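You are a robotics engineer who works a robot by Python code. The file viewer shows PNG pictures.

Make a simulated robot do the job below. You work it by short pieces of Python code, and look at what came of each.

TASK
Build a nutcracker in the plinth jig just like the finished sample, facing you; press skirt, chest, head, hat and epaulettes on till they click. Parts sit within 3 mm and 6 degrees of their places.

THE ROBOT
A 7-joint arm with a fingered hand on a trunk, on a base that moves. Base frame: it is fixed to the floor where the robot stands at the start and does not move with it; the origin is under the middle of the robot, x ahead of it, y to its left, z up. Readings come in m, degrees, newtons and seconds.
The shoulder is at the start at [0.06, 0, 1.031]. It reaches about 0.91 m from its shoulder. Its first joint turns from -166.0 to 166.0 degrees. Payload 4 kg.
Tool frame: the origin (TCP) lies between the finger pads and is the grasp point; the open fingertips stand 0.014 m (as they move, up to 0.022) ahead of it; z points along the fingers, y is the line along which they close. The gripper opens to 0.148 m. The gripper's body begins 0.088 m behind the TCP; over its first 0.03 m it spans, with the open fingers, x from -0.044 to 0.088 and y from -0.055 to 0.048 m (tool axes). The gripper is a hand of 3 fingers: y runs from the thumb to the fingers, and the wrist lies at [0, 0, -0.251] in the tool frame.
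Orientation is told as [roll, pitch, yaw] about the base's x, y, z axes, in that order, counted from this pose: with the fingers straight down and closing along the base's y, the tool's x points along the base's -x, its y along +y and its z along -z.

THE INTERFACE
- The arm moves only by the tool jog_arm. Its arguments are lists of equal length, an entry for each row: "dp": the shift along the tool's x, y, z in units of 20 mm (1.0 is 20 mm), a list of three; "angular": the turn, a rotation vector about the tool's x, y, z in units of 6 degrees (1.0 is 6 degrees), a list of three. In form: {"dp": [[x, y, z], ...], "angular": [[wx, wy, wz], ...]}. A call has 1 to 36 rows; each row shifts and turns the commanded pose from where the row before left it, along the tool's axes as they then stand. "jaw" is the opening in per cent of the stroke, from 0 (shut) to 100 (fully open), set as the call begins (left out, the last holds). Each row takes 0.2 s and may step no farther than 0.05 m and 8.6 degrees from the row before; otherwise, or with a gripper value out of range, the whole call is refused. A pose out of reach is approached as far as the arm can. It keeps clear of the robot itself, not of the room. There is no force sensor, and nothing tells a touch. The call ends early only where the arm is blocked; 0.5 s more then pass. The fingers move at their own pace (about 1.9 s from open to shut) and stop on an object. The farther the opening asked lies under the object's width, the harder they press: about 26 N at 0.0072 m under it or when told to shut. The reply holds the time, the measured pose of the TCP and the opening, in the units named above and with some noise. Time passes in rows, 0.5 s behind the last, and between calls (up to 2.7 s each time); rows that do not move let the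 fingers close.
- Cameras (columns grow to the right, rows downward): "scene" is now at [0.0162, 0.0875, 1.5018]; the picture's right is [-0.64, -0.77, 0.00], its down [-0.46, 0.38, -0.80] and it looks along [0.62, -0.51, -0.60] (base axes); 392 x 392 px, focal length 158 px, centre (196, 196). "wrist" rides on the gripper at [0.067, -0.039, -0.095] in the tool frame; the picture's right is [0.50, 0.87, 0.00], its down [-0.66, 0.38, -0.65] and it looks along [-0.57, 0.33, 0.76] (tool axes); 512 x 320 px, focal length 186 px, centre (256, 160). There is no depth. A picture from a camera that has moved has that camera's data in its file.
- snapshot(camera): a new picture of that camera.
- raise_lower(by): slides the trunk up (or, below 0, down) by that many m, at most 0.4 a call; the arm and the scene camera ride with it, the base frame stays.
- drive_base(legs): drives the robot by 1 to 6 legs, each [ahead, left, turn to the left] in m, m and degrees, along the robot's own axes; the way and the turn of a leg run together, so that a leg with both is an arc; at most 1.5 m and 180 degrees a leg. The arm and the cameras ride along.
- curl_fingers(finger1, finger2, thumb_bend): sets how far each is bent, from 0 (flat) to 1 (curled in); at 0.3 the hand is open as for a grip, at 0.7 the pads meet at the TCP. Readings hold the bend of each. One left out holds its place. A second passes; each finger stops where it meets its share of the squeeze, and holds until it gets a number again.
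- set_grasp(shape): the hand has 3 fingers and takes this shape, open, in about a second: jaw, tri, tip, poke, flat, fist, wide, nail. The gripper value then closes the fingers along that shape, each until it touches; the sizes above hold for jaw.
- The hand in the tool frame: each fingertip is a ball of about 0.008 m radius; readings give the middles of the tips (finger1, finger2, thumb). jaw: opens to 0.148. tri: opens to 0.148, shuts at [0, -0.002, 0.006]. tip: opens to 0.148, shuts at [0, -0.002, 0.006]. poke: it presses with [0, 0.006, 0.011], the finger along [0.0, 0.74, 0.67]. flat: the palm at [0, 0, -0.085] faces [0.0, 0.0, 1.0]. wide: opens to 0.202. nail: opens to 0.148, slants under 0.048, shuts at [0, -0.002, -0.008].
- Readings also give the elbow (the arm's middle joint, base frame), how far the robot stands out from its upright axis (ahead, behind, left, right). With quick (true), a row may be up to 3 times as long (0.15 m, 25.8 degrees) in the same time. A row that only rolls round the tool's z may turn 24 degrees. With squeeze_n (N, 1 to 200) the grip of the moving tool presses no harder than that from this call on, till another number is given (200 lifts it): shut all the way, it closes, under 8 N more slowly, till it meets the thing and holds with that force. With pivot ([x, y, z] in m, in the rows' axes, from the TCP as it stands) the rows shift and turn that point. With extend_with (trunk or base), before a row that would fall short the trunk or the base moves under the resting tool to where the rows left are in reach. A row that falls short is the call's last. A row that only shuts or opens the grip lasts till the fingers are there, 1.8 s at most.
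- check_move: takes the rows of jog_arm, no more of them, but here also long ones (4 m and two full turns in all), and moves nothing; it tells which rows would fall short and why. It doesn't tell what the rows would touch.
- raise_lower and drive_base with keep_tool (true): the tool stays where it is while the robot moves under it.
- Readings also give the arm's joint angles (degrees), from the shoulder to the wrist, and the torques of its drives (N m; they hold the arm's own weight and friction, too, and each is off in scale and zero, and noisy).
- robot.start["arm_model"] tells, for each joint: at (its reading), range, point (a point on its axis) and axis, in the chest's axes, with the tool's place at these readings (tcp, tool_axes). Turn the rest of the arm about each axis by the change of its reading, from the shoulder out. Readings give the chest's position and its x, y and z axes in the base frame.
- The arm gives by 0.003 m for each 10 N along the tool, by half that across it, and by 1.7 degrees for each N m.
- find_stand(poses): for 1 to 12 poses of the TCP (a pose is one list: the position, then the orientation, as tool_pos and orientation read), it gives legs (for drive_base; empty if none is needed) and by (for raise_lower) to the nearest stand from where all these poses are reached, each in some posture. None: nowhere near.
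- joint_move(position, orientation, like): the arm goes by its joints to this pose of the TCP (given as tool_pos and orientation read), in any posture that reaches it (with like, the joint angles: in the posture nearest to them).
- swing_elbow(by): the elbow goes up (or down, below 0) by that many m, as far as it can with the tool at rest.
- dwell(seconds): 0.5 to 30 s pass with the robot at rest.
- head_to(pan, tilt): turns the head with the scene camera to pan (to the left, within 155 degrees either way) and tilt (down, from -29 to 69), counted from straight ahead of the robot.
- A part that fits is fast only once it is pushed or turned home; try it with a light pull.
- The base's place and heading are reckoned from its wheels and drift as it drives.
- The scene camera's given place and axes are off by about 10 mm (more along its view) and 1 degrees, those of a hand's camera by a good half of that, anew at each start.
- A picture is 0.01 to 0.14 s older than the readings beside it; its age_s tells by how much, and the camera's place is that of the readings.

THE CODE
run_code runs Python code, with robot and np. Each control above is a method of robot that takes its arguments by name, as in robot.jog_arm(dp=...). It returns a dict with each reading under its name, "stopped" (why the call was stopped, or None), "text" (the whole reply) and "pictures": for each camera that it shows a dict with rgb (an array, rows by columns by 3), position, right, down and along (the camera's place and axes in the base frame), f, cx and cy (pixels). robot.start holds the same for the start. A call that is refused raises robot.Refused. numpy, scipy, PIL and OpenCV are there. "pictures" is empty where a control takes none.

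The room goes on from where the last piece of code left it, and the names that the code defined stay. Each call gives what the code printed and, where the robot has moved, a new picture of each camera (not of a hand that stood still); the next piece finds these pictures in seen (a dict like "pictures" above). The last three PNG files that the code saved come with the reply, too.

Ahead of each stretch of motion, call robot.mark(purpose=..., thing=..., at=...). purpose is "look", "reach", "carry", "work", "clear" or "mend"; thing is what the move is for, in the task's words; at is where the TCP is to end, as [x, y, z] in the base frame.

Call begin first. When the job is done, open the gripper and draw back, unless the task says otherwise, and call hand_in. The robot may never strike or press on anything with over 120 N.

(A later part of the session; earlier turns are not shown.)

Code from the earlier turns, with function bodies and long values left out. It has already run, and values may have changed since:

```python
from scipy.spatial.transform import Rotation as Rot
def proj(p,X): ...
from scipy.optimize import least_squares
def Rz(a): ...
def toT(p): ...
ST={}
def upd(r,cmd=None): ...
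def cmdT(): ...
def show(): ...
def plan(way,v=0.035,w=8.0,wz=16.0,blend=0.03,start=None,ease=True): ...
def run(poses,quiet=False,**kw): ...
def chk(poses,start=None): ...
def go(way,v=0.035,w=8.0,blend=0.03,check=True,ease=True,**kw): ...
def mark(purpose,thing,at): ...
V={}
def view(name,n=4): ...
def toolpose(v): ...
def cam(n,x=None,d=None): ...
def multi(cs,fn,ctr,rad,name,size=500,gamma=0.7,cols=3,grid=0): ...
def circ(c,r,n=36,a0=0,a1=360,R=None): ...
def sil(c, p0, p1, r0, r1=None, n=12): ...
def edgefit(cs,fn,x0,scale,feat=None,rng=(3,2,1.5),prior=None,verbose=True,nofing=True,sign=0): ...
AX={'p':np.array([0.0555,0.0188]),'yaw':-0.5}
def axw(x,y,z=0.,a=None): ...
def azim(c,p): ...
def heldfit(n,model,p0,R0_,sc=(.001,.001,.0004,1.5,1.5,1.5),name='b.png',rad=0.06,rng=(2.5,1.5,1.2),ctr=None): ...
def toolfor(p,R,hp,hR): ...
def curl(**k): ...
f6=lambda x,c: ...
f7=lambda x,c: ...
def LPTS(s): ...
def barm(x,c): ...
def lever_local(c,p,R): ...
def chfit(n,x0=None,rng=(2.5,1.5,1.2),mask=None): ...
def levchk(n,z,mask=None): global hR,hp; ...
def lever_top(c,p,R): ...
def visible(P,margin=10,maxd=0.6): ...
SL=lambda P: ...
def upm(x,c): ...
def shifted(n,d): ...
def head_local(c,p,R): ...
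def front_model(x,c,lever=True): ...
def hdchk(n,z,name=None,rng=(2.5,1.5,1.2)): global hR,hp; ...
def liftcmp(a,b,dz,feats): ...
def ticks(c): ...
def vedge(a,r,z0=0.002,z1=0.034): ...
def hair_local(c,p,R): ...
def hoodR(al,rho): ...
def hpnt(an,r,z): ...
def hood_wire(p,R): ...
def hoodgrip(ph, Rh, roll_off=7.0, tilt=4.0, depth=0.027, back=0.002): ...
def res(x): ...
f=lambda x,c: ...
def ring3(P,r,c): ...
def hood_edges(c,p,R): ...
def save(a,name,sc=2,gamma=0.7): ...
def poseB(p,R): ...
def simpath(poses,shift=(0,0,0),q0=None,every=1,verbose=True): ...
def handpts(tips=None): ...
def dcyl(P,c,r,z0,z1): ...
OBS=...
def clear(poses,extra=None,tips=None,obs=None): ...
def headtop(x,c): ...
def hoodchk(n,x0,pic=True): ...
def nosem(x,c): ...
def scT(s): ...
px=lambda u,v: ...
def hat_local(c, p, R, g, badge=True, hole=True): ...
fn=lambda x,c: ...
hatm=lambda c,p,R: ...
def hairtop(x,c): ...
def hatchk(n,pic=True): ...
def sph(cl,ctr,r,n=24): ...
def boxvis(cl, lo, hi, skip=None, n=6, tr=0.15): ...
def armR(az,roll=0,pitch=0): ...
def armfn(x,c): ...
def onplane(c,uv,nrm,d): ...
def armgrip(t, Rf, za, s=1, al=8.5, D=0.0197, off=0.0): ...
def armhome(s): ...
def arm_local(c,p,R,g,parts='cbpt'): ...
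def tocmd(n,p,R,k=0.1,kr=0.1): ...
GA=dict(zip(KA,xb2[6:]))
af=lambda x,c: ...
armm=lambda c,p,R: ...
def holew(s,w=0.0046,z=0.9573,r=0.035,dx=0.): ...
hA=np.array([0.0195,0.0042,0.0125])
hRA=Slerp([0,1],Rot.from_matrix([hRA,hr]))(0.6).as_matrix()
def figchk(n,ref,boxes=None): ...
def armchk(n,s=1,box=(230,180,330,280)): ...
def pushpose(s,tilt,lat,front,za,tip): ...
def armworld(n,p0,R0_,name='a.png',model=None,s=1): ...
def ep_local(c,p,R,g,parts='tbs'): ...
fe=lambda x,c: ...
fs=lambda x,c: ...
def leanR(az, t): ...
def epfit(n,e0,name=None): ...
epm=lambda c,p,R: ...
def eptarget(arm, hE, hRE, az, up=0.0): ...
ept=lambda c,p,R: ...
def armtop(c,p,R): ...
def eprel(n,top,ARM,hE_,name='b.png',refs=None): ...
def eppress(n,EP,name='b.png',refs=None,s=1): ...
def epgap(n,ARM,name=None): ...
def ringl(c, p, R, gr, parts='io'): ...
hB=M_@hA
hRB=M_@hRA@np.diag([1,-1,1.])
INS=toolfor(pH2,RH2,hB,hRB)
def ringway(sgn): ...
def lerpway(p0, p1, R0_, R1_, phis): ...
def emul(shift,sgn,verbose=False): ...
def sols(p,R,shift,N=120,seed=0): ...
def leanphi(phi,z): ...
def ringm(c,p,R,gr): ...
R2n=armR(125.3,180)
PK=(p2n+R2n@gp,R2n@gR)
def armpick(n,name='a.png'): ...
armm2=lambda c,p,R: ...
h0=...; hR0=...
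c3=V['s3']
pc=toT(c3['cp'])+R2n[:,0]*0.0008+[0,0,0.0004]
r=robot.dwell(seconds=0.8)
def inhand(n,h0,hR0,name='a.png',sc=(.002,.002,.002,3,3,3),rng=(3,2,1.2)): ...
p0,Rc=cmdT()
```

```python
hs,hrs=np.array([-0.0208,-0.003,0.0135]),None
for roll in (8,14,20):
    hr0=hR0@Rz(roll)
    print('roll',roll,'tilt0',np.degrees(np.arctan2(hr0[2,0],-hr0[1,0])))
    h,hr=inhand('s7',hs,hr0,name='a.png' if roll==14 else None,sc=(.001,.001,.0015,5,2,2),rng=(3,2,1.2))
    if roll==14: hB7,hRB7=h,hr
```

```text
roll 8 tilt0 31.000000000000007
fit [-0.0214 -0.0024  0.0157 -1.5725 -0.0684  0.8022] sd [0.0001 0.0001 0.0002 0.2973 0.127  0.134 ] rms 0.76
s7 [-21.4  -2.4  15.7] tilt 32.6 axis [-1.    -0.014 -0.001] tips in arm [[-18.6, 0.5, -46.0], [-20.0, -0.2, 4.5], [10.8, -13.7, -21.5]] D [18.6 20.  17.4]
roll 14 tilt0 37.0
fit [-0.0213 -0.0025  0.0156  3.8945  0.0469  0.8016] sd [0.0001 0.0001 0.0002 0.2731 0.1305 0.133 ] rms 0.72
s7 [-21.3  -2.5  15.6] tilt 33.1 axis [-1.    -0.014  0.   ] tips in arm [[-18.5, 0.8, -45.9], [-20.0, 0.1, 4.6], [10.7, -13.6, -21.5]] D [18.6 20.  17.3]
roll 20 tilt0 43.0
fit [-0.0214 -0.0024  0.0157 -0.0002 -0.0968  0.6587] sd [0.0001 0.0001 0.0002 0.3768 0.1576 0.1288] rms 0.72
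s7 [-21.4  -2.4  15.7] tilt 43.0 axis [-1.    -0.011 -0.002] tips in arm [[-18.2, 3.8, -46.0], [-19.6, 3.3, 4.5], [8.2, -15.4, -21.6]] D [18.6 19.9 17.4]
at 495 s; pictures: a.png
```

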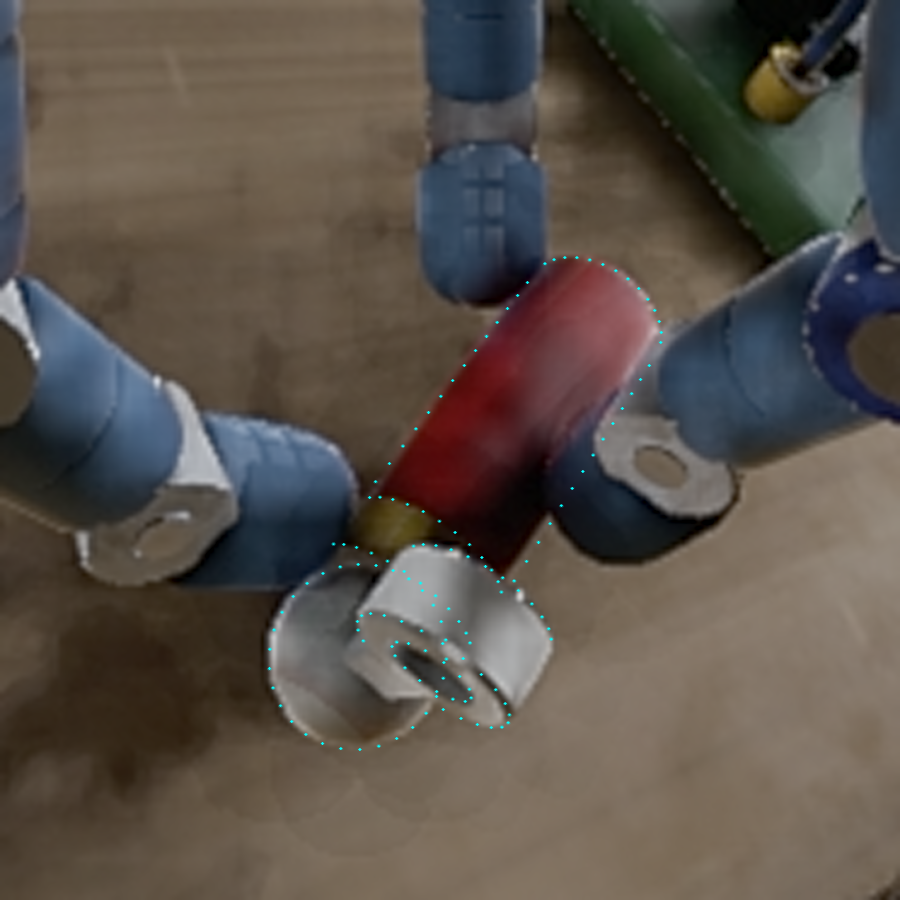

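```python
r=robot.dwell(seconds=0.8); upd(r,(ST['cp'],ST['cR'])); print(r['fingertips'],r['bend'],r['time_s'])
view('s8',6); hB8,hRB8=inhand('s8',hB7,hRB7,sc=(.001,.001,.0015,3,2,2),rng=(2,1.5,1.2))
a=V['s7']['rgb'][140:260,200:320]; b=V['s8']['rgb'][140:260,200:320]
save(np.hstack([a,b,np.abs(a-b)*4]),'b.png',4,0.55)
```

```text
[[0.0236, 0.014, 0.0065], [-0.0256, 0.0151, 0.0049], [0.0007, -0.0201, 0.0115]] [0.6, 0.59, 0.68] 495.4
s8 mount [ 0.0671 -0.0397 -0.0945] [-36.9  -21.39  57.31] | vs cmd [ 0.0686 -0.0395 -0.0956] [-37.16 -21.    57.39]
fit [-0.0217 -0.0021  0.0155 -2.8474 -0.2638 -0.4624] sd [0.0001 0.0001 0.0002 0.2763 0.1564 0.1388] rms 0.74
s8 [-21.7  -2.1  15.5] tilt 36.0 axis [-1.    -0.006 -0.004] tips in arm [[-18.1, 1.9, -45.4], [-20.1, 1.5, 3.8], [12.3, -14.0, -22.3]] D [18.2 20.2 18.6]
at 495 s; pictures: scene, wrist, a.png, b.png
```

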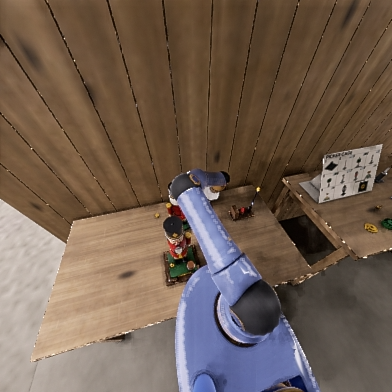

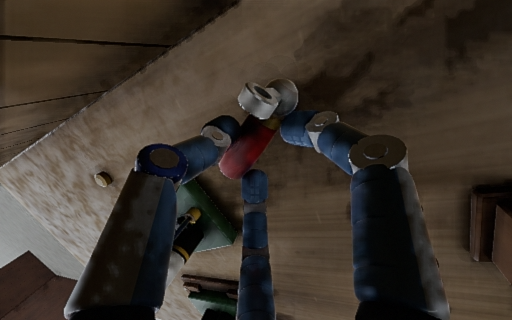

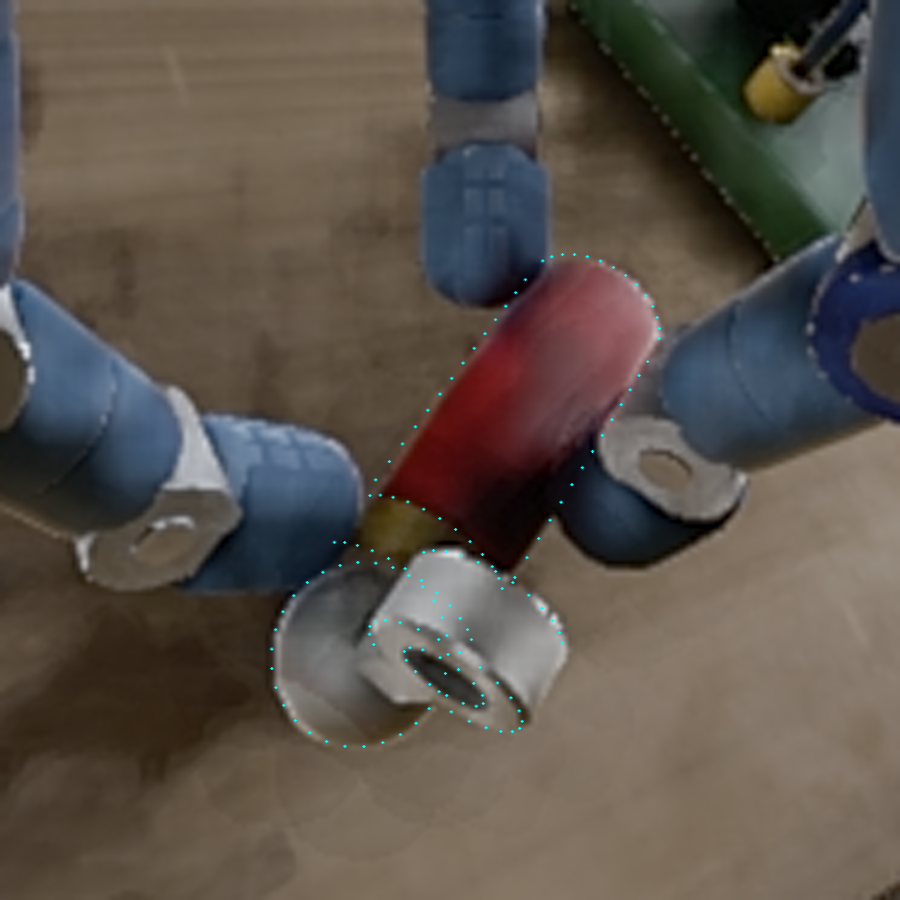

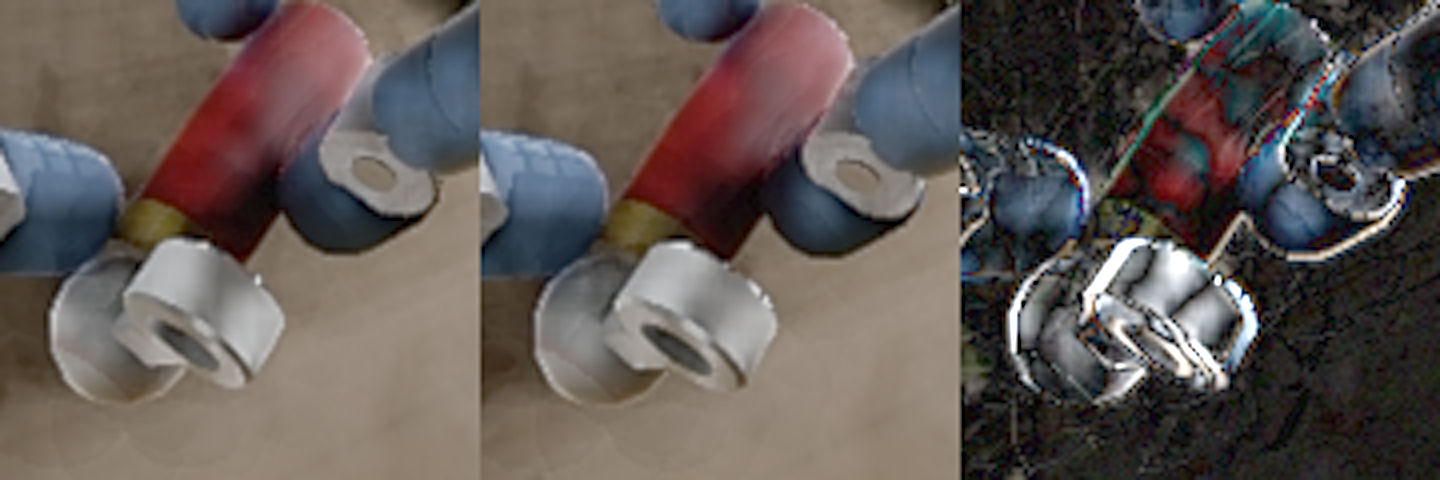

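```python
r=robot.dwell(seconds=1.0); upd(r,(ST['cp'],ST['cR'])); print(r['fingertips'],r['bend'],r['time_s'])
view('s9',6); hB9,hRB9=inhand('s9',hB8,hRB8,sc=(.001,.001,.0015,3,2,2),rng=(2,1.5,1.2))
a=V['s8']['rgb'][140:260,200:320]; b=V['s9']['rgb'][140:260,200:320]
save(np.hstack([a,b,np.abs(a-b)*4]),'b.png',4,0.55)
```

```text
[[0.0236, 0.014, 0.0065], [-0.0256, 0.0151, 0.0049], [0.0007, -0.0201, 0.0115]] [0.6, 0.59, 0.68] 496.4
s9 mount [ 0.0671 -0.0397 -0.0945] [-36.9  -21.39  57.31] | vs cmd [ 0.0686 -0.0395 -0.0956] [-37.15 -21.    57.39]
fit [-0.0215 -0.0019  0.015  -0.039   0.1891 -0.4062] sd [0.0001 0.0001 0.0002 0.2874 0.151  0.1363] rms 0.74
s9 [-21.5  -1.9  15. ] tilt 36.0 axis [-1.     0.001 -0.   ] tips in arm [[-18.0, 2.5, -45.0], [-19.7, 1.8, 4.2], [12.6, -13.5, -22.2]] D [18.1 19.8 18.5]
at 496 s; pictures: scene, wrist, a.png, b.png
```

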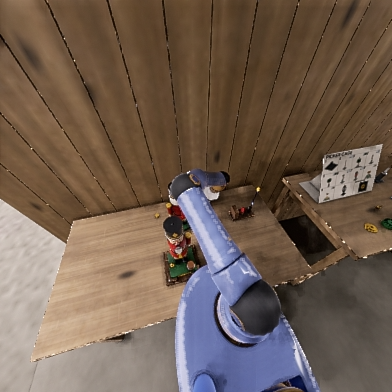

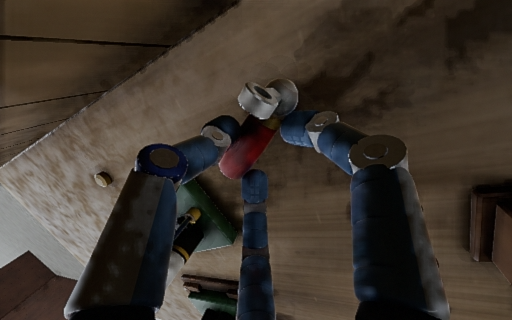

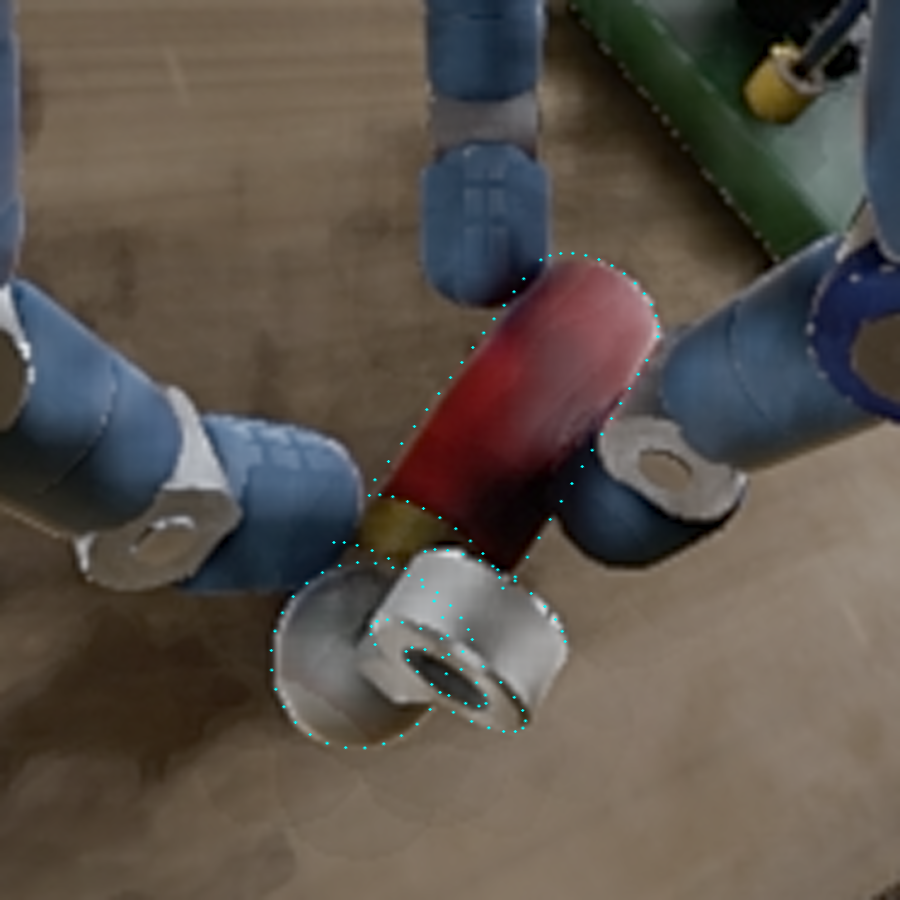

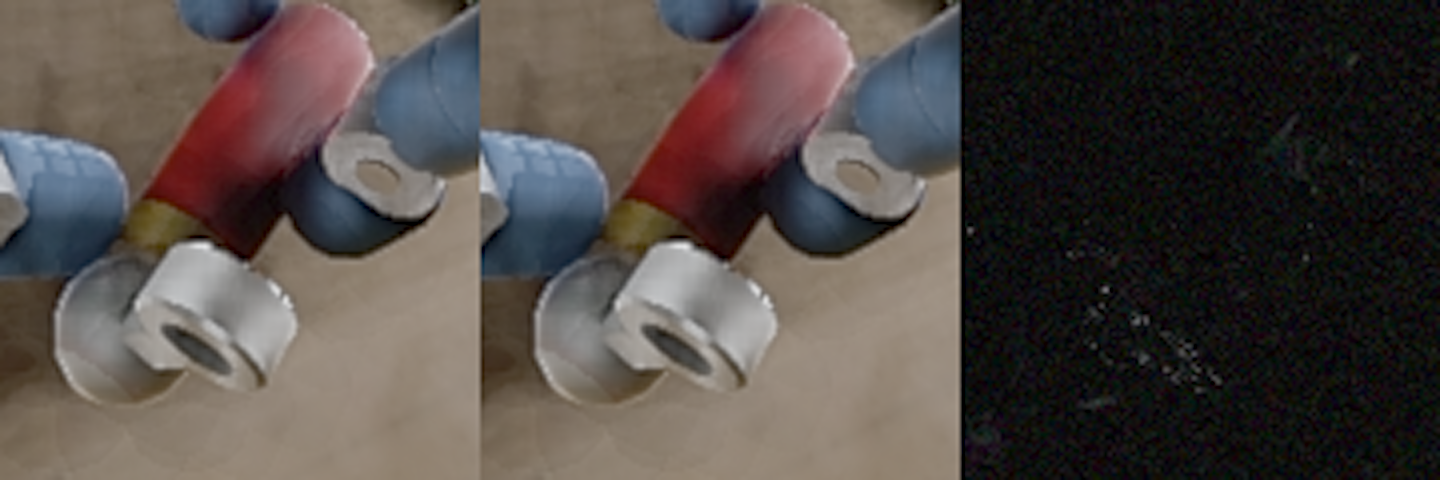

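```python
hB,hRB=(hB8+hB9)/2,Rot.from_matrix([hRB8,hRB9]).mean().as_matrix()
pH2,RH2=armhome(-1); INS=toolfor(pH2,RH2,hB,hRB); print(INS)
def armpts(h,hr):
    P=[[0,0,z,0.0122] for z in np.linspace(-0.055,0.005,6)]+[[0.025,0,0,0.006],[0,-0.027,-0.0555,0.01],[0,0,0.016,0.004]]
    P=np.array(P); P[:,:3]=P[:,:3]@hr.T+h; return P
OBS['sample top']=(np.array([0.2489,-0.0238]),0.036,0.74,1.09); OBS['sample plume']=(np.array([0.2489,-0.0238]),0.012,0.74,1.135)
OBS['arm1']=(np.array([0.0579,-0.0301]),0.013,0.89,0.983)
lat=Rz(AX['yaw'])@[0,1,0]
PRE=(INS[0]+lat*0.055,INS[1])
way=[(np.array([0.28,-0.19,0.99]),leanphi(-192,[0.18,0.12,-1])),(np.array([0.175,-0.09,1.14]),leanphi(-165,[0,0,-1])),(np.array([0.135,0.06,1.14]),leanphi(-122,[0.08,-0.1,-1])),
     (np.array([0.095,0.17,1.06]),leanphi(-70,[0.45,-0.45,-0.75])),(PRE[0]+[0.005,0.025,0.012],leanphi(-15,[0.78,-0.6,-0.13])),PRE]
ps=plan(way,v=0.028,w=7.5,blend=0.035); clear(ps,extra=armpts(hB,hRB)); print(len(ps),chk(ps+[(INS[0]+lat*0.02,INS[1]),INS]))
_=simpath(ps+[INS],every=4)
```

```text
(array([0.0452, 0.0755, 0.9357]), array([[-0.0032,  0.5775,  0.8164],
       [-0.0008,  0.8164, -0.5775],
       [-1.    , -0.0025, -0.0021]]))
   body (0.036, 40, [-0.022, -0.022, 0.03])
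   head (0.0398, 40, [-0.022, -0.022, 0.03])
   beard (0.0655, 40, [-0.022, -0.022, 0.03])
   handle (0.0668, 40, [-0.022, -0.022, 0.03])
   sample (0.0312, 10, [-0.022, -0.022, 0.03])
   sample top (0.0275, 12, [0.001, -0.036, -0.012])
   hat (0.0298, 23, [-0.038, -0.002, 0.015])
   arm1 (0.1062, 40, [-0.022, -0.022, 0.03])
   jig (0.1056, 40, [0.067, -0.039, -0.105])
   wall (0.0403, 0, [0.067, -0.039, -0.105])
   staff (0.1558, 0, [0.0, 0.0, -0.245])
   rack (0.0979, 0, [0.044, 0.026, -0.035])
   sample plume (0.0302, 16, [0.034, -0.018, -0.006])
41 every row is in reach
0 [ 0.352 -0.195  0.812] [-21  69 -54  91  92  60  74] e 0.0 elbow [ 0.09  -0.041  1.21 ] wrist [ 0.276 -0.251  1.044]
4 [ 0.311 -0.192  0.914] [-30  58 -65  98  77  66  76] e 0.0 elbow [ 0.05  -0.011  1.276] wrist [ 0.253 -0.234  1.155]
8 [ 0.265 -0.176  1.01 ] [-41  49 -78 101  61  73  77] e 0.0 elbow [-0.004  0.015  1.326] wrist [ 0.228 -0.203  1.257]
12 [ 0.21  -0.123  1.09 ] [-59  42 -90 101  47  81  75] e 0.0 elbow [-0.074  0.044  1.361] wrist [ 0.197 -0.135  1.34 ]
16 [ 0.165 -0.052  1.14 ] [-78  39 -98 100  37  86  70] e 0.0 elbow [-0.144  0.065  1.375] wrist [ 0.162 -0.045  1.391]
20 [0.138 0.047 1.138] [-95  41 -98  99  35  84  59] e 0.0 elbow [-0.204  0.088  1.368] wrist [0.12  0.074 1.387]
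24 [0.118 0.108 1.105] [-105   49  -93   99   29   77   49] e 0.0 elbow [-0.254  0.122  1.332] wrist [0.065 0.187 1.337]
28 [0.098 0.16  1.066] [-114   58  -87   99   22   69   42] e 0.0 elbow [-0.305  0.146  1.286] wrist [-0.007  0.274  1.263]
32 [0.078 0.165 1.017] [-119   70  -80  101   13   66   35] e 0.0 elbow [-0.346  0.164  1.217] wrist [-0.066  0.318  1.154]
36 [0.057 0.158 0.967] [-125   84  -71  103    4   62   30] e 0.0 elbow [-0.389  0.161  1.136] wrist [-0.125  0.318  1.028]
40 [0.044 0.131 0.936] [-132   94  -64  108   -3   59   28] e 0.0 elbow [-0.421  0.138  1.074] wrist [-0.16   0.275  0.936]
41 [0.045 0.076 0.936] [-135   93  -61  119   -1   51   30] e 0.0 elbow [-0.439  0.124  1.073] wrist [-0.16   0.22   0.936]
at 496 s; pictures: scene, wrist
```

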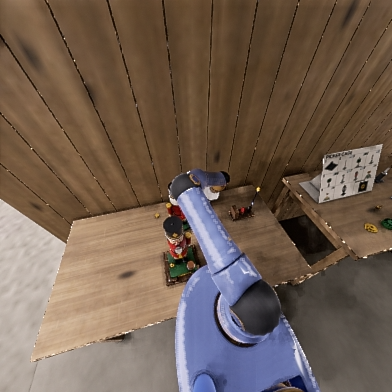

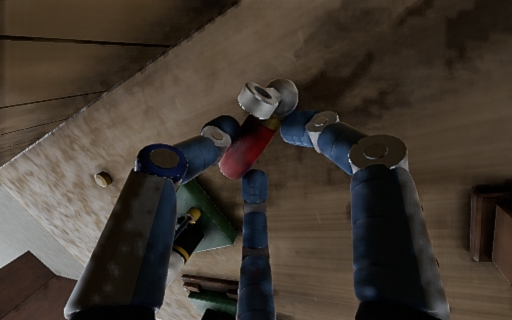

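```python
ps=plan(way,v=0.034,w=8.4,blend=0.035); print(len(ps))
steps=[np.degrees(np.linalg.norm(Rot.from_matrix(a[1].T@b[1]).as_rotvec())) for a,b in zip([cmdT()]+ps[:-1],ps)]; print(max(steps))
clear(ps,extra=armpts(hB,hRB)); t=chk(ps); print(t)
assert len(ps)<=36 and max(steps)<8.55 and t.startswith('every')
run(ps); print('elbow',toT(ST['r']['elbow']),ST['r']['fingertips'])
view('t0',8); save(V['t0']['rgb'],'b.png',2)
hB0,hRB0=inhand('t0',hB,hRB,sc=(.001,.001,.0015,3,2,2),rng=(2.5,1.5,1.2))
```

```text
36
8.216956155091484
   body (0.036, 35, [-0.022, -0.022, 0.03])
   head (0.0398, 35, [-0.022, -0.022, 0.03])
   beard (0.0655, 35, [-0.022, -0.022, 0.03])
   handle (0.0668, 35, [-0.022, -0.022, 0.03])
   sample (0.0307, 8, [-0.022, -0.022, 0.03])
   sample top (0.0276, 10, [0.001, -0.036, -0.012])
   hat (0.0301, 19, [-0.027, -0.002, 0.015])
   arm1 (0.1062, 35, [-0.022, -0.022, 0.03])
   jig (0.1056, 35, [0.067, -0.039, -0.105])
   wall (0.0411, 0, [0.067, -0.039, -0.105])
   staff (0.1564, 0, [0.0, 0.0, -0.245])
   rack (0.0979, 0, [0.044, 0.026, -0.035])
   sample plume (0.031, 13, [0.034, -0.018, -0.006])
every row is in reach
t 504.5 T [0.0437 0.1278 0.9361] rpy [-36.8 -89.7   1.9] phi 31.9 err mm [-0.8 -2.7  0.4] deg [0.04 0.12 0.4 ] w 0.0258 stop None
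  q [-101.2, 63.7, -23.2, 108.8, -50.3, 79.0, 69.7] tau [-0.13, -21.57, -2.43, -1.4, -0.46, 1.71, -0.09] bend [0.6, 0.59, 0.68]
elbow [-0.2725  0.1814  1.2304] [[0.0236, 0.014, 0.0065], [-0.0267, 0.0127, 0.0048], [0.0007, -0.0201, 0.0115]]
t0 mount [ 0.0669 -0.0376 -0.0963] [-36.9  -21.26  57.33] | vs cmd [ 0.0663 -0.041  -0.0953] [-37.21 -20.95  57.43]
fit [-0.0213 -0.0019  0.0161 -0.6014  0.1759 -0.7582] sd [0.0001 0.0001 0.0002 0.3352 0.1687 0.1359] rms 0.75
t0 [-21.3  -1.9  16.1] tilt 36.6 axis [-1.     0.011  0.001] tips in arm [[-18.9, 2.1, -44.8], [-18.4, -0.4, 5.5], [11.7, -14.4, -22.2]] D [19.  18.4 18.5]
at 504 s; pictures: scene, wrist, b.png, a.png
```

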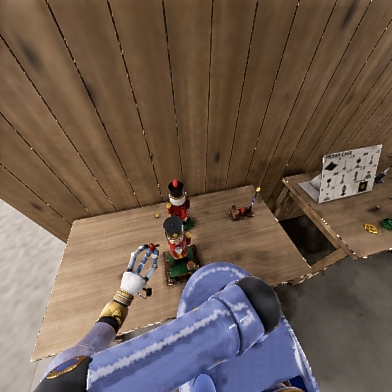

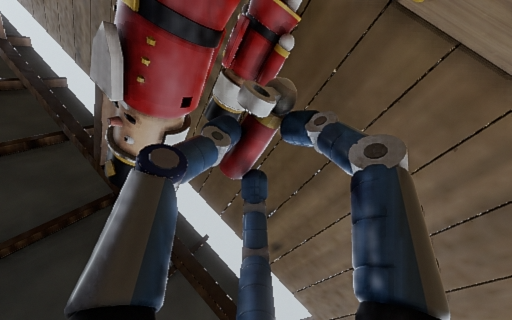

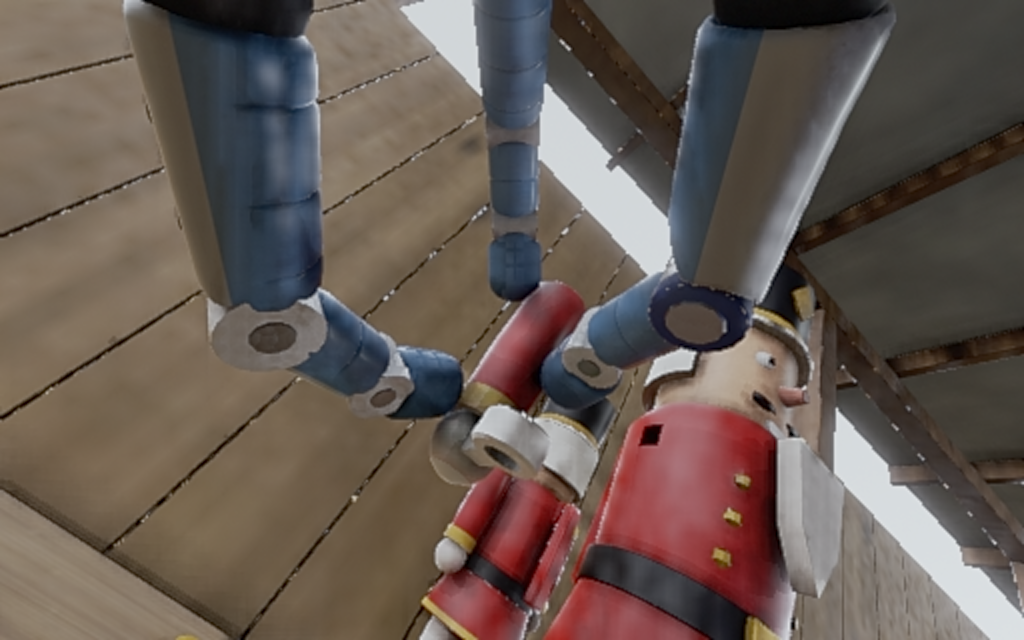

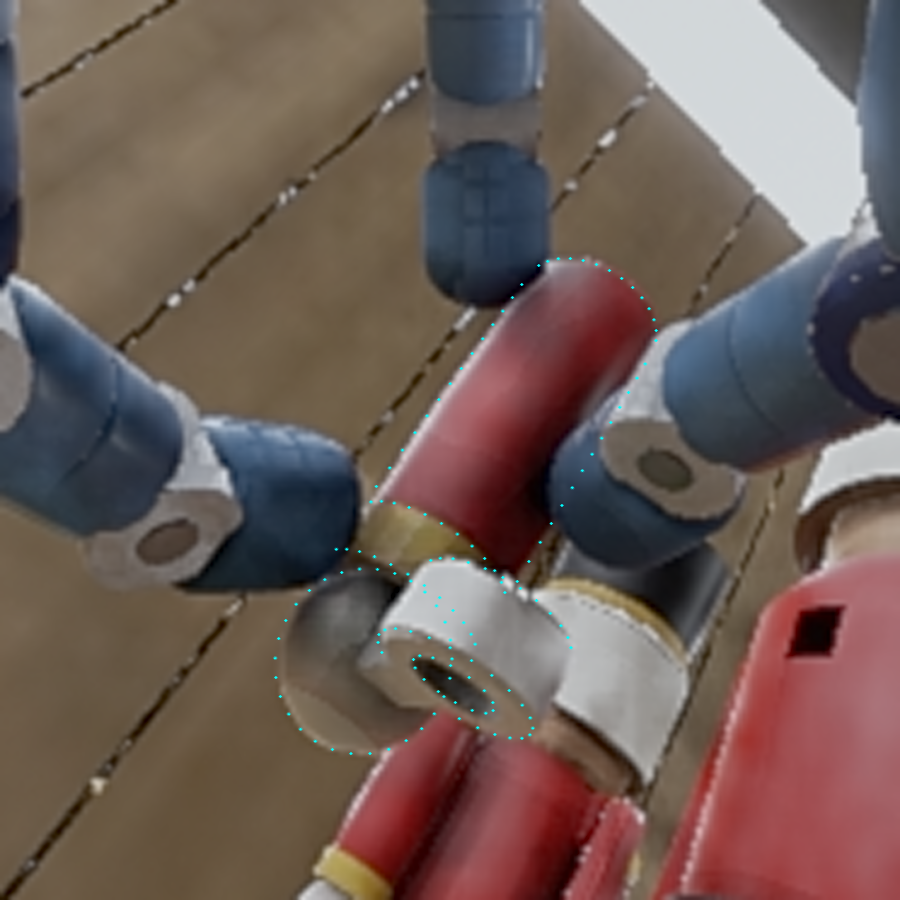

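```python
def torso(c,g,parts='hbsk'):
    # g: zb0,zb1,rb, r_low,r_top,z_top, button front,z1,dz, hole z,w
    a=azim(c,AX['p']); A=AX['p']; out=[]
    if 'b' in parts: out+=[circ([A[0],A[1],g[0]],g[2],24,a-55,a+55),circ([A[0],A[1],g[1]],g[2],24,a-55,a+55)]
    if 's' in parts: out+=sil(c,[A[0],A[1],g[1]+0.004],[A[0],A[1],0.958],g[3],g[4],n=14)
    if 'h' in parts: out+=holew(-1,w=g[6],z=g[5])
    return out
GT=np.array([0.893,0.903,0.0335,0.032,0.035,0.9573,0.0046])
multi(['t0'],lambda c:torso(c,GT),axw(0,0.02,0.93),0.07,'a.png',size=1000,gamma=0.55)
multi(['r0','r7','o6','o11','n5','n10'],lambda c:torso(c,GT,'bs'),axw(0,0.0,0.92),0.07,'b.png',size=500,gamma=0.55)
print(visible(axw(0,0.036,0.9573))[:20])
```

```text
[(0.053, 'b6'), (0.059, 'b4'), (0.063, 'b5'), (0.066, 'b3'), (0.084, 'c4'), (0.089, 'g11'), (0.089, 'g9'), (0.09, 'g8'), (0.091, 'g7'), (0.092, 'g10'), (0.094, 'c3'), (0.094, 'e4'), (0.095, 'j11'), (0.096, 'h6'), (0.097, 'e3'), (0.099, 'c2'), (0.1, 'g6'), (0.103, 'j10'), (0.107, 'd4'), (0.108, 'g5')]
at 504 s; pictures: a.png, b.png
```

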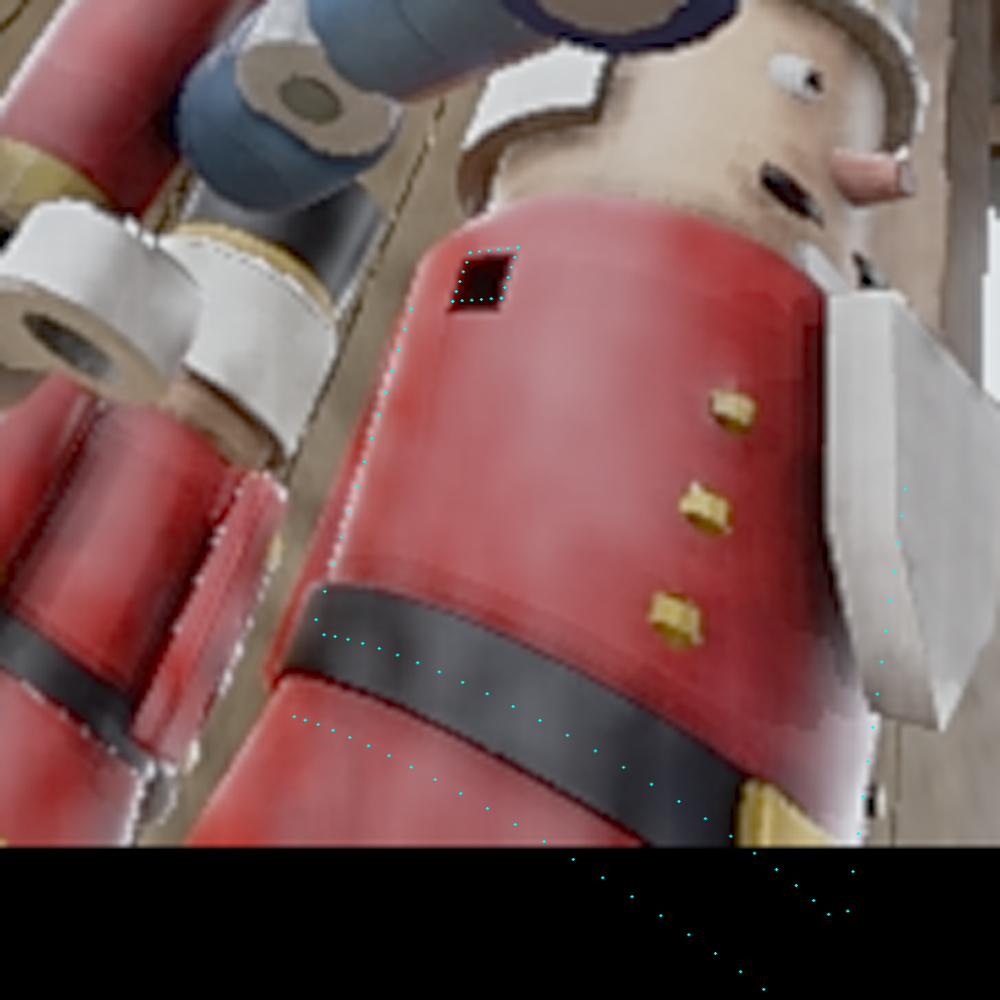

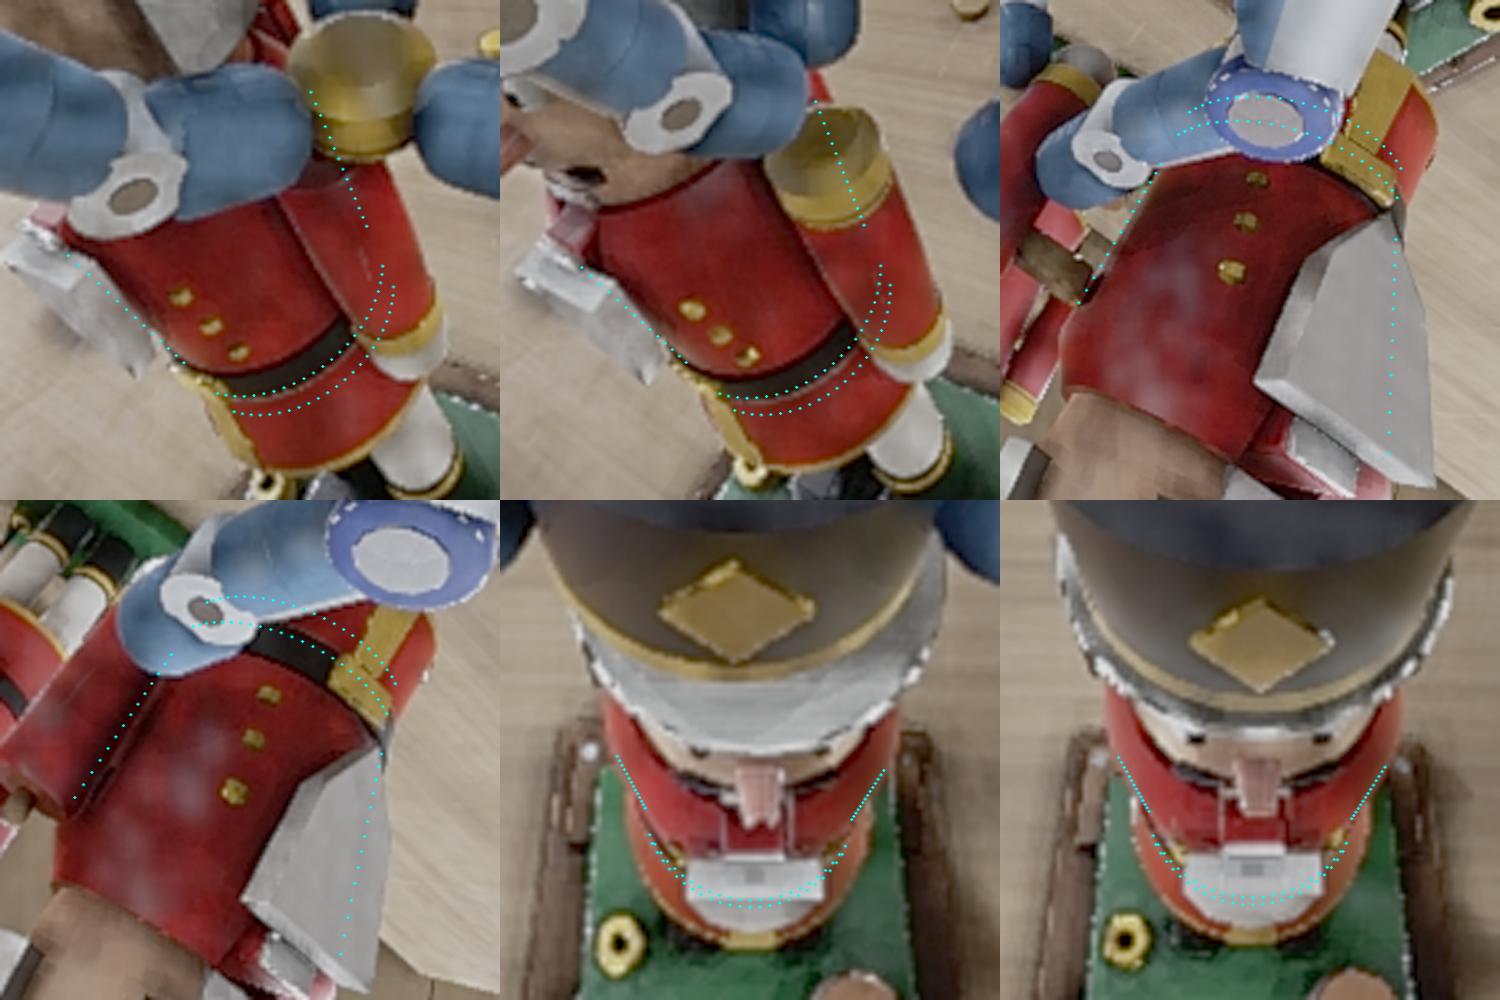

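```python
def goldc(n,P,rad=5):
    c=cam(n); u=proj(c,P); im=c['rgb']; 
    for it in range(4):
        x0,y0=int(u[0]-rad-1),int(u[1]-rad-1); pa=im[y0:y0+2*rad+3,x0:x0+2*rad+3].astype(float)
        g=np.stack(np.meshgrid(np.arange(pa.shape[1])+x0+.5,np.arange(pa.shape[0])+y0+.5),-1)
        s=(pa[...,1]-pa[...,2])/(pa[...,0]+8); w=np.clip((s-0.12)/0.25,0,1)*(np.linalg.norm(g-u,axis=2)<rad+0.5)
        if w.sum()<1: return None
        u=(g*w[...,None]).sum((0,1))/w.sum()
    return u
BT0=[axw(-0.0265,-0.021,z) for z in (0.921,0.931,0.941)]
vs=['r0','r7','r4','o6','o11','o8']
multi(vs,lambda c:[b[None] for b in BT0],axw(-0.02,-0.02,0.93),0.035,'b.png',size=500,gamma=0.55)
x=edgefit(['r0','r7','o6','o11','r4'],lambda x,c:torso(c,np.r_[x,GT[3:]],'b'),[0.902,0.913,0.0325],[.003,.003,.001],rng=(3,2,1.2)); GT[:3]=x
multi(['r0','r7','o6','o11','t0'],lambda c:torso(c,GT,'bs'),axw(0,0.0,0.92),0.06,'a.png',size=500,gamma=0.55)
```

```text
fit [0.8986 0.9116 0.0317] sd [0.0002 0.0002 0.0001] rms 0.42
at 504 s; pictures: b.png, a.png
```

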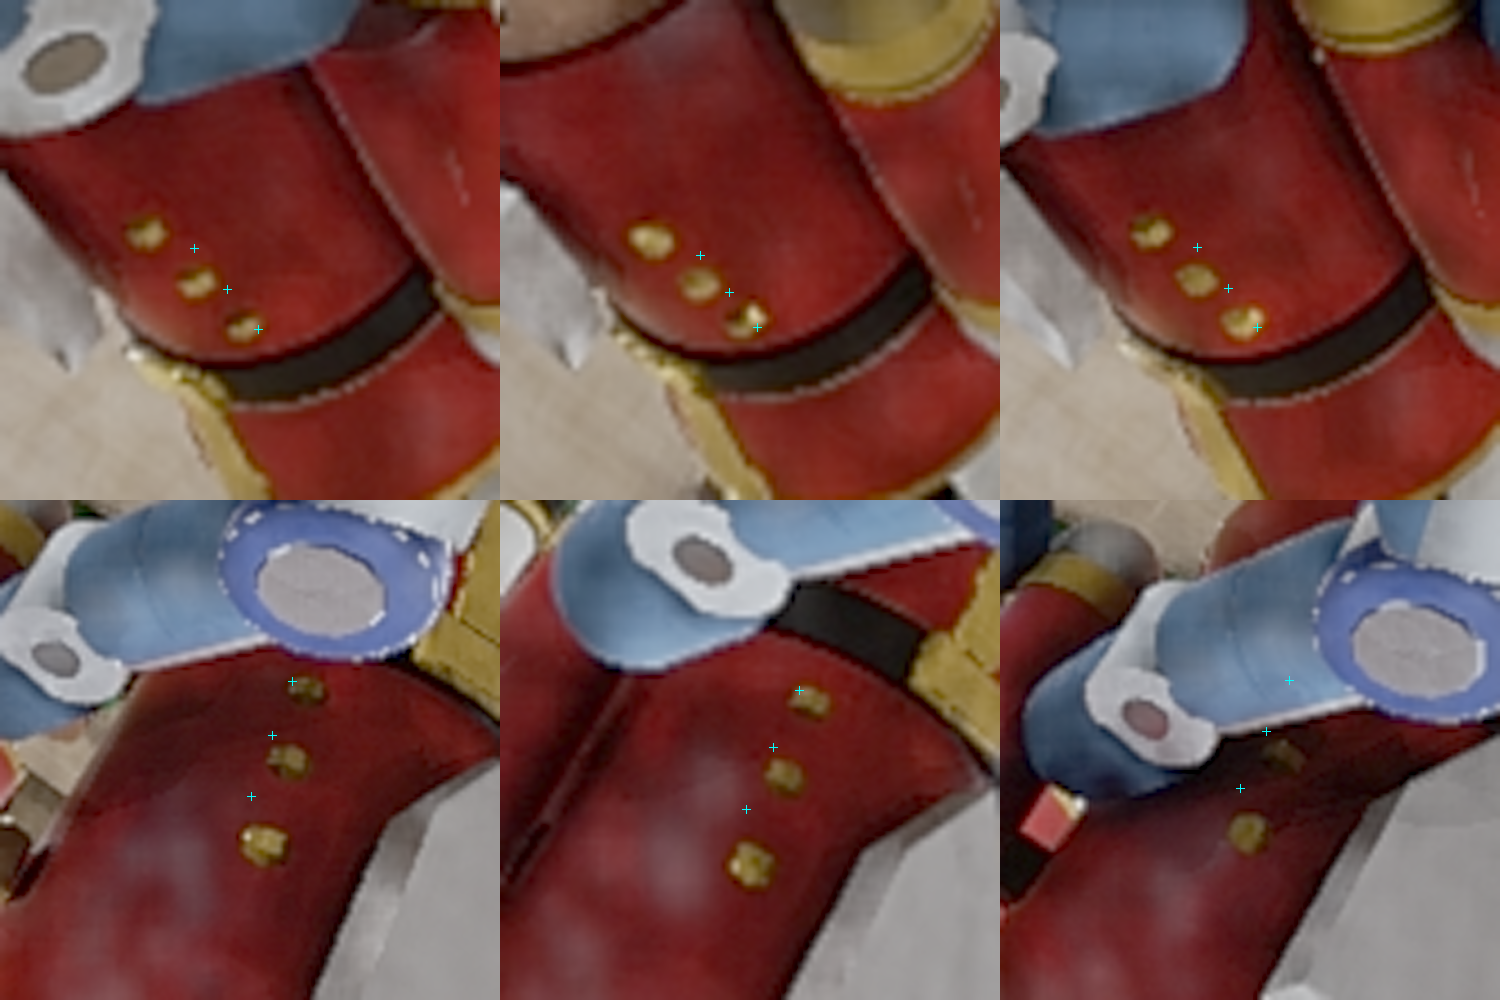

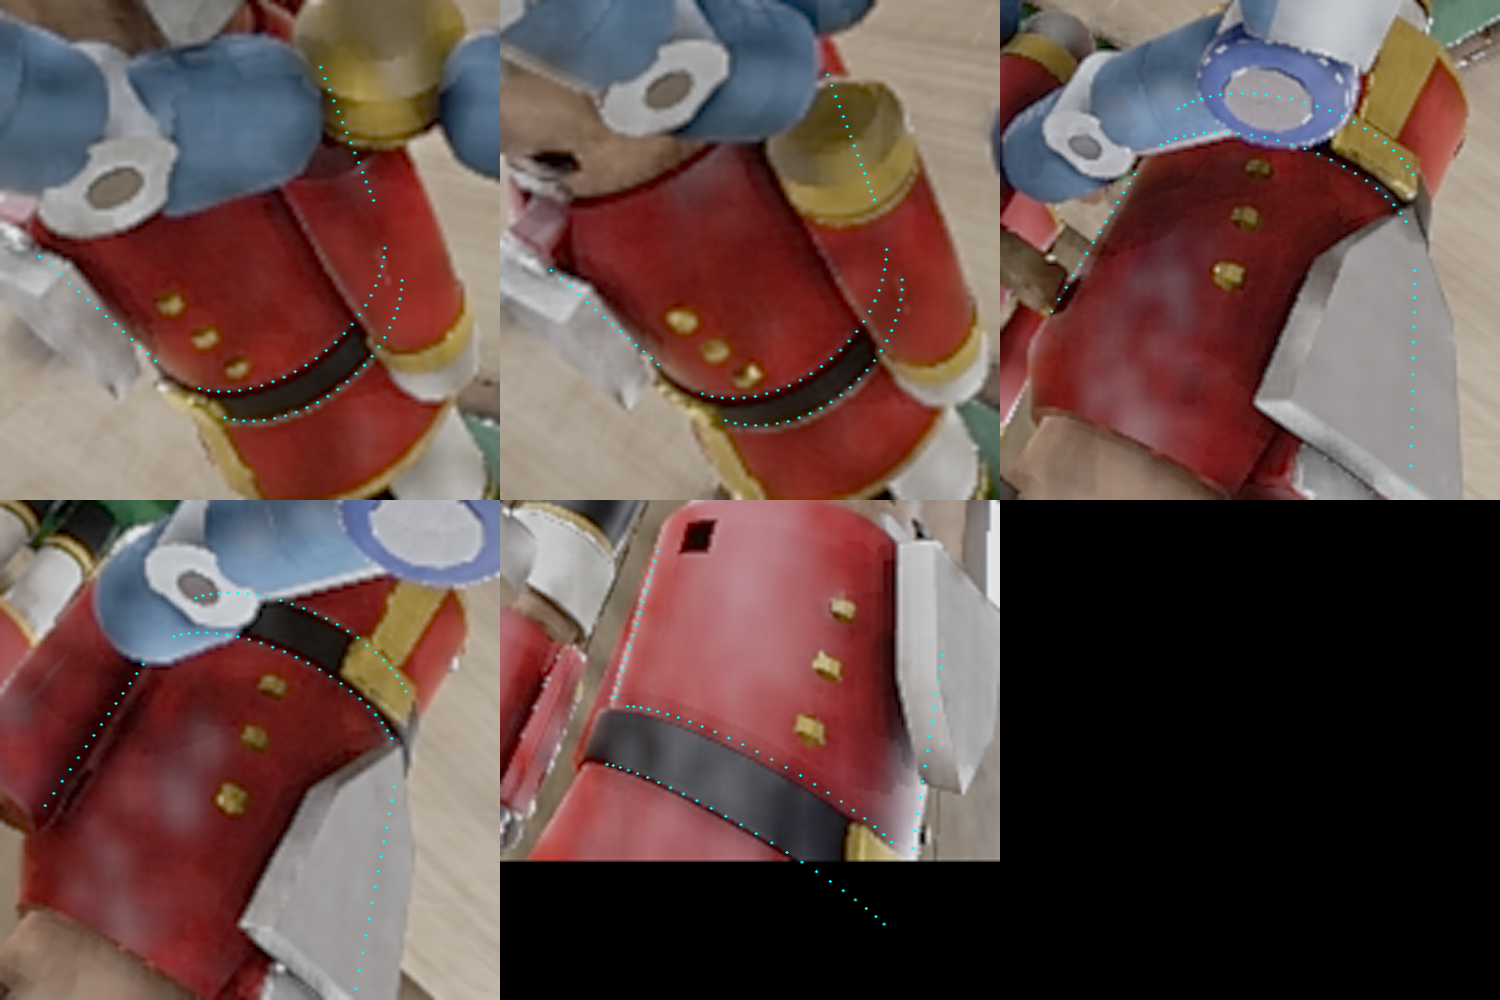

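```python
BT0=[axw(-0.0275,-0.020,0.9222),axw(-0.029,-0.0205,0.9345),axw(-0.030,-0.021,0.9465)]
BT=[]
for b in BT0:
    obs=[(cam(n),goldc(n,b,4)) for n in ['r0','r7','r4','r5','o6','o11','o7']]; obs=[(c,u) for c,u in obs if u is not None]
    o=least_squares(lambda P:np.concatenate([proj(c,P)-u for c,u in obs]),b,loss='soft_l1',f_scale=0.4,x_scale=0.001)
    l=Rz(-AX['yaw'])@(o.x-np.r_[AX['p'],0]); print(np.round(l*1e3,1),round(np.hypot(*l[:2])*1e3,1),np.round(o.fun,1)); BT.append(l)
BTp=[axw(l[0],-l[1],l[2]) for l in BT]
def figreg(n,parts='hbs',name='a.png',sp=(.0015,.0015,.001),sr=0.15,prior=np.zeros(6)):
    v=V[n]; v['d']=np.zeros(6); c0=cam(n); p0,R0_=toolpose(v)
    # move the model instead of the camera: model' = T^-1 model
    def mv(P,x):
        Q=Rot.from_rotvec(np.radians(x[3:])).as_matrix(); return (np.asarray(P)-p0-x[:3])@Q+p0
    us=[goldc(n,mv(b,prior),4) for b in BTp]
    fn=lambda x,c:[mv(q,x) for q in torso(c,GT,parts)]
    x=edgefit([c0],fn,prior,np.r_[sp,sr,sr,sr],rng=(2.5,1.5,1.2))
    print('buttons resid px',[np.round(u-proj(c0,mv(b,x)),1).tolist() for u,b in zip(us,BTp) if u is not None])
    v['d']=np.r_[x[:3],np.radians(x[3:])]
    if name: multi([n],lambda c:torso(c,GT,'hbs')+[b[None] for b in BTp],axw(0,0.02,0.93),0.055,name,size=1000,gamma=0.55)
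    return x
x=figreg('t0',prior=np.r_[0,0,0,0,0,-0.3])
```

```text
[-26.8 -18.7 921. ] 32.7 [ 0.1 -0.4 -0.6  0.2  0.2  0.3  0.5  0.2  0.   0.  -0.1 -0.2  0.1  0.6]
[-28.1 -18.5 934.2] 33.6 [-0.3 -0.2 -0.1  0.1  0.1  0.   0.2  0.1 -0.3 -0.   0.1 -0.   0.2  0. ]
[-29.3 -19.  947.6] 34.9 [-0.1 -0.1  0.6  0.3 -0.2 -0.2  0.4  0.4  0.5  0.4  0.  -0.6 -0.3  0.2]
fit [-0.0007  0.0005  0.0005 -0.1221  0.0467 -0.4497] sd [0.0003 0.0002 0.0002 0.1272 0.1164 0.1381] rms 0.62
buttons resid px [[2.0, 0.8], [2.3, 0.6], [3.2, 1.4]]
at 504 s; pictures: a.png
```

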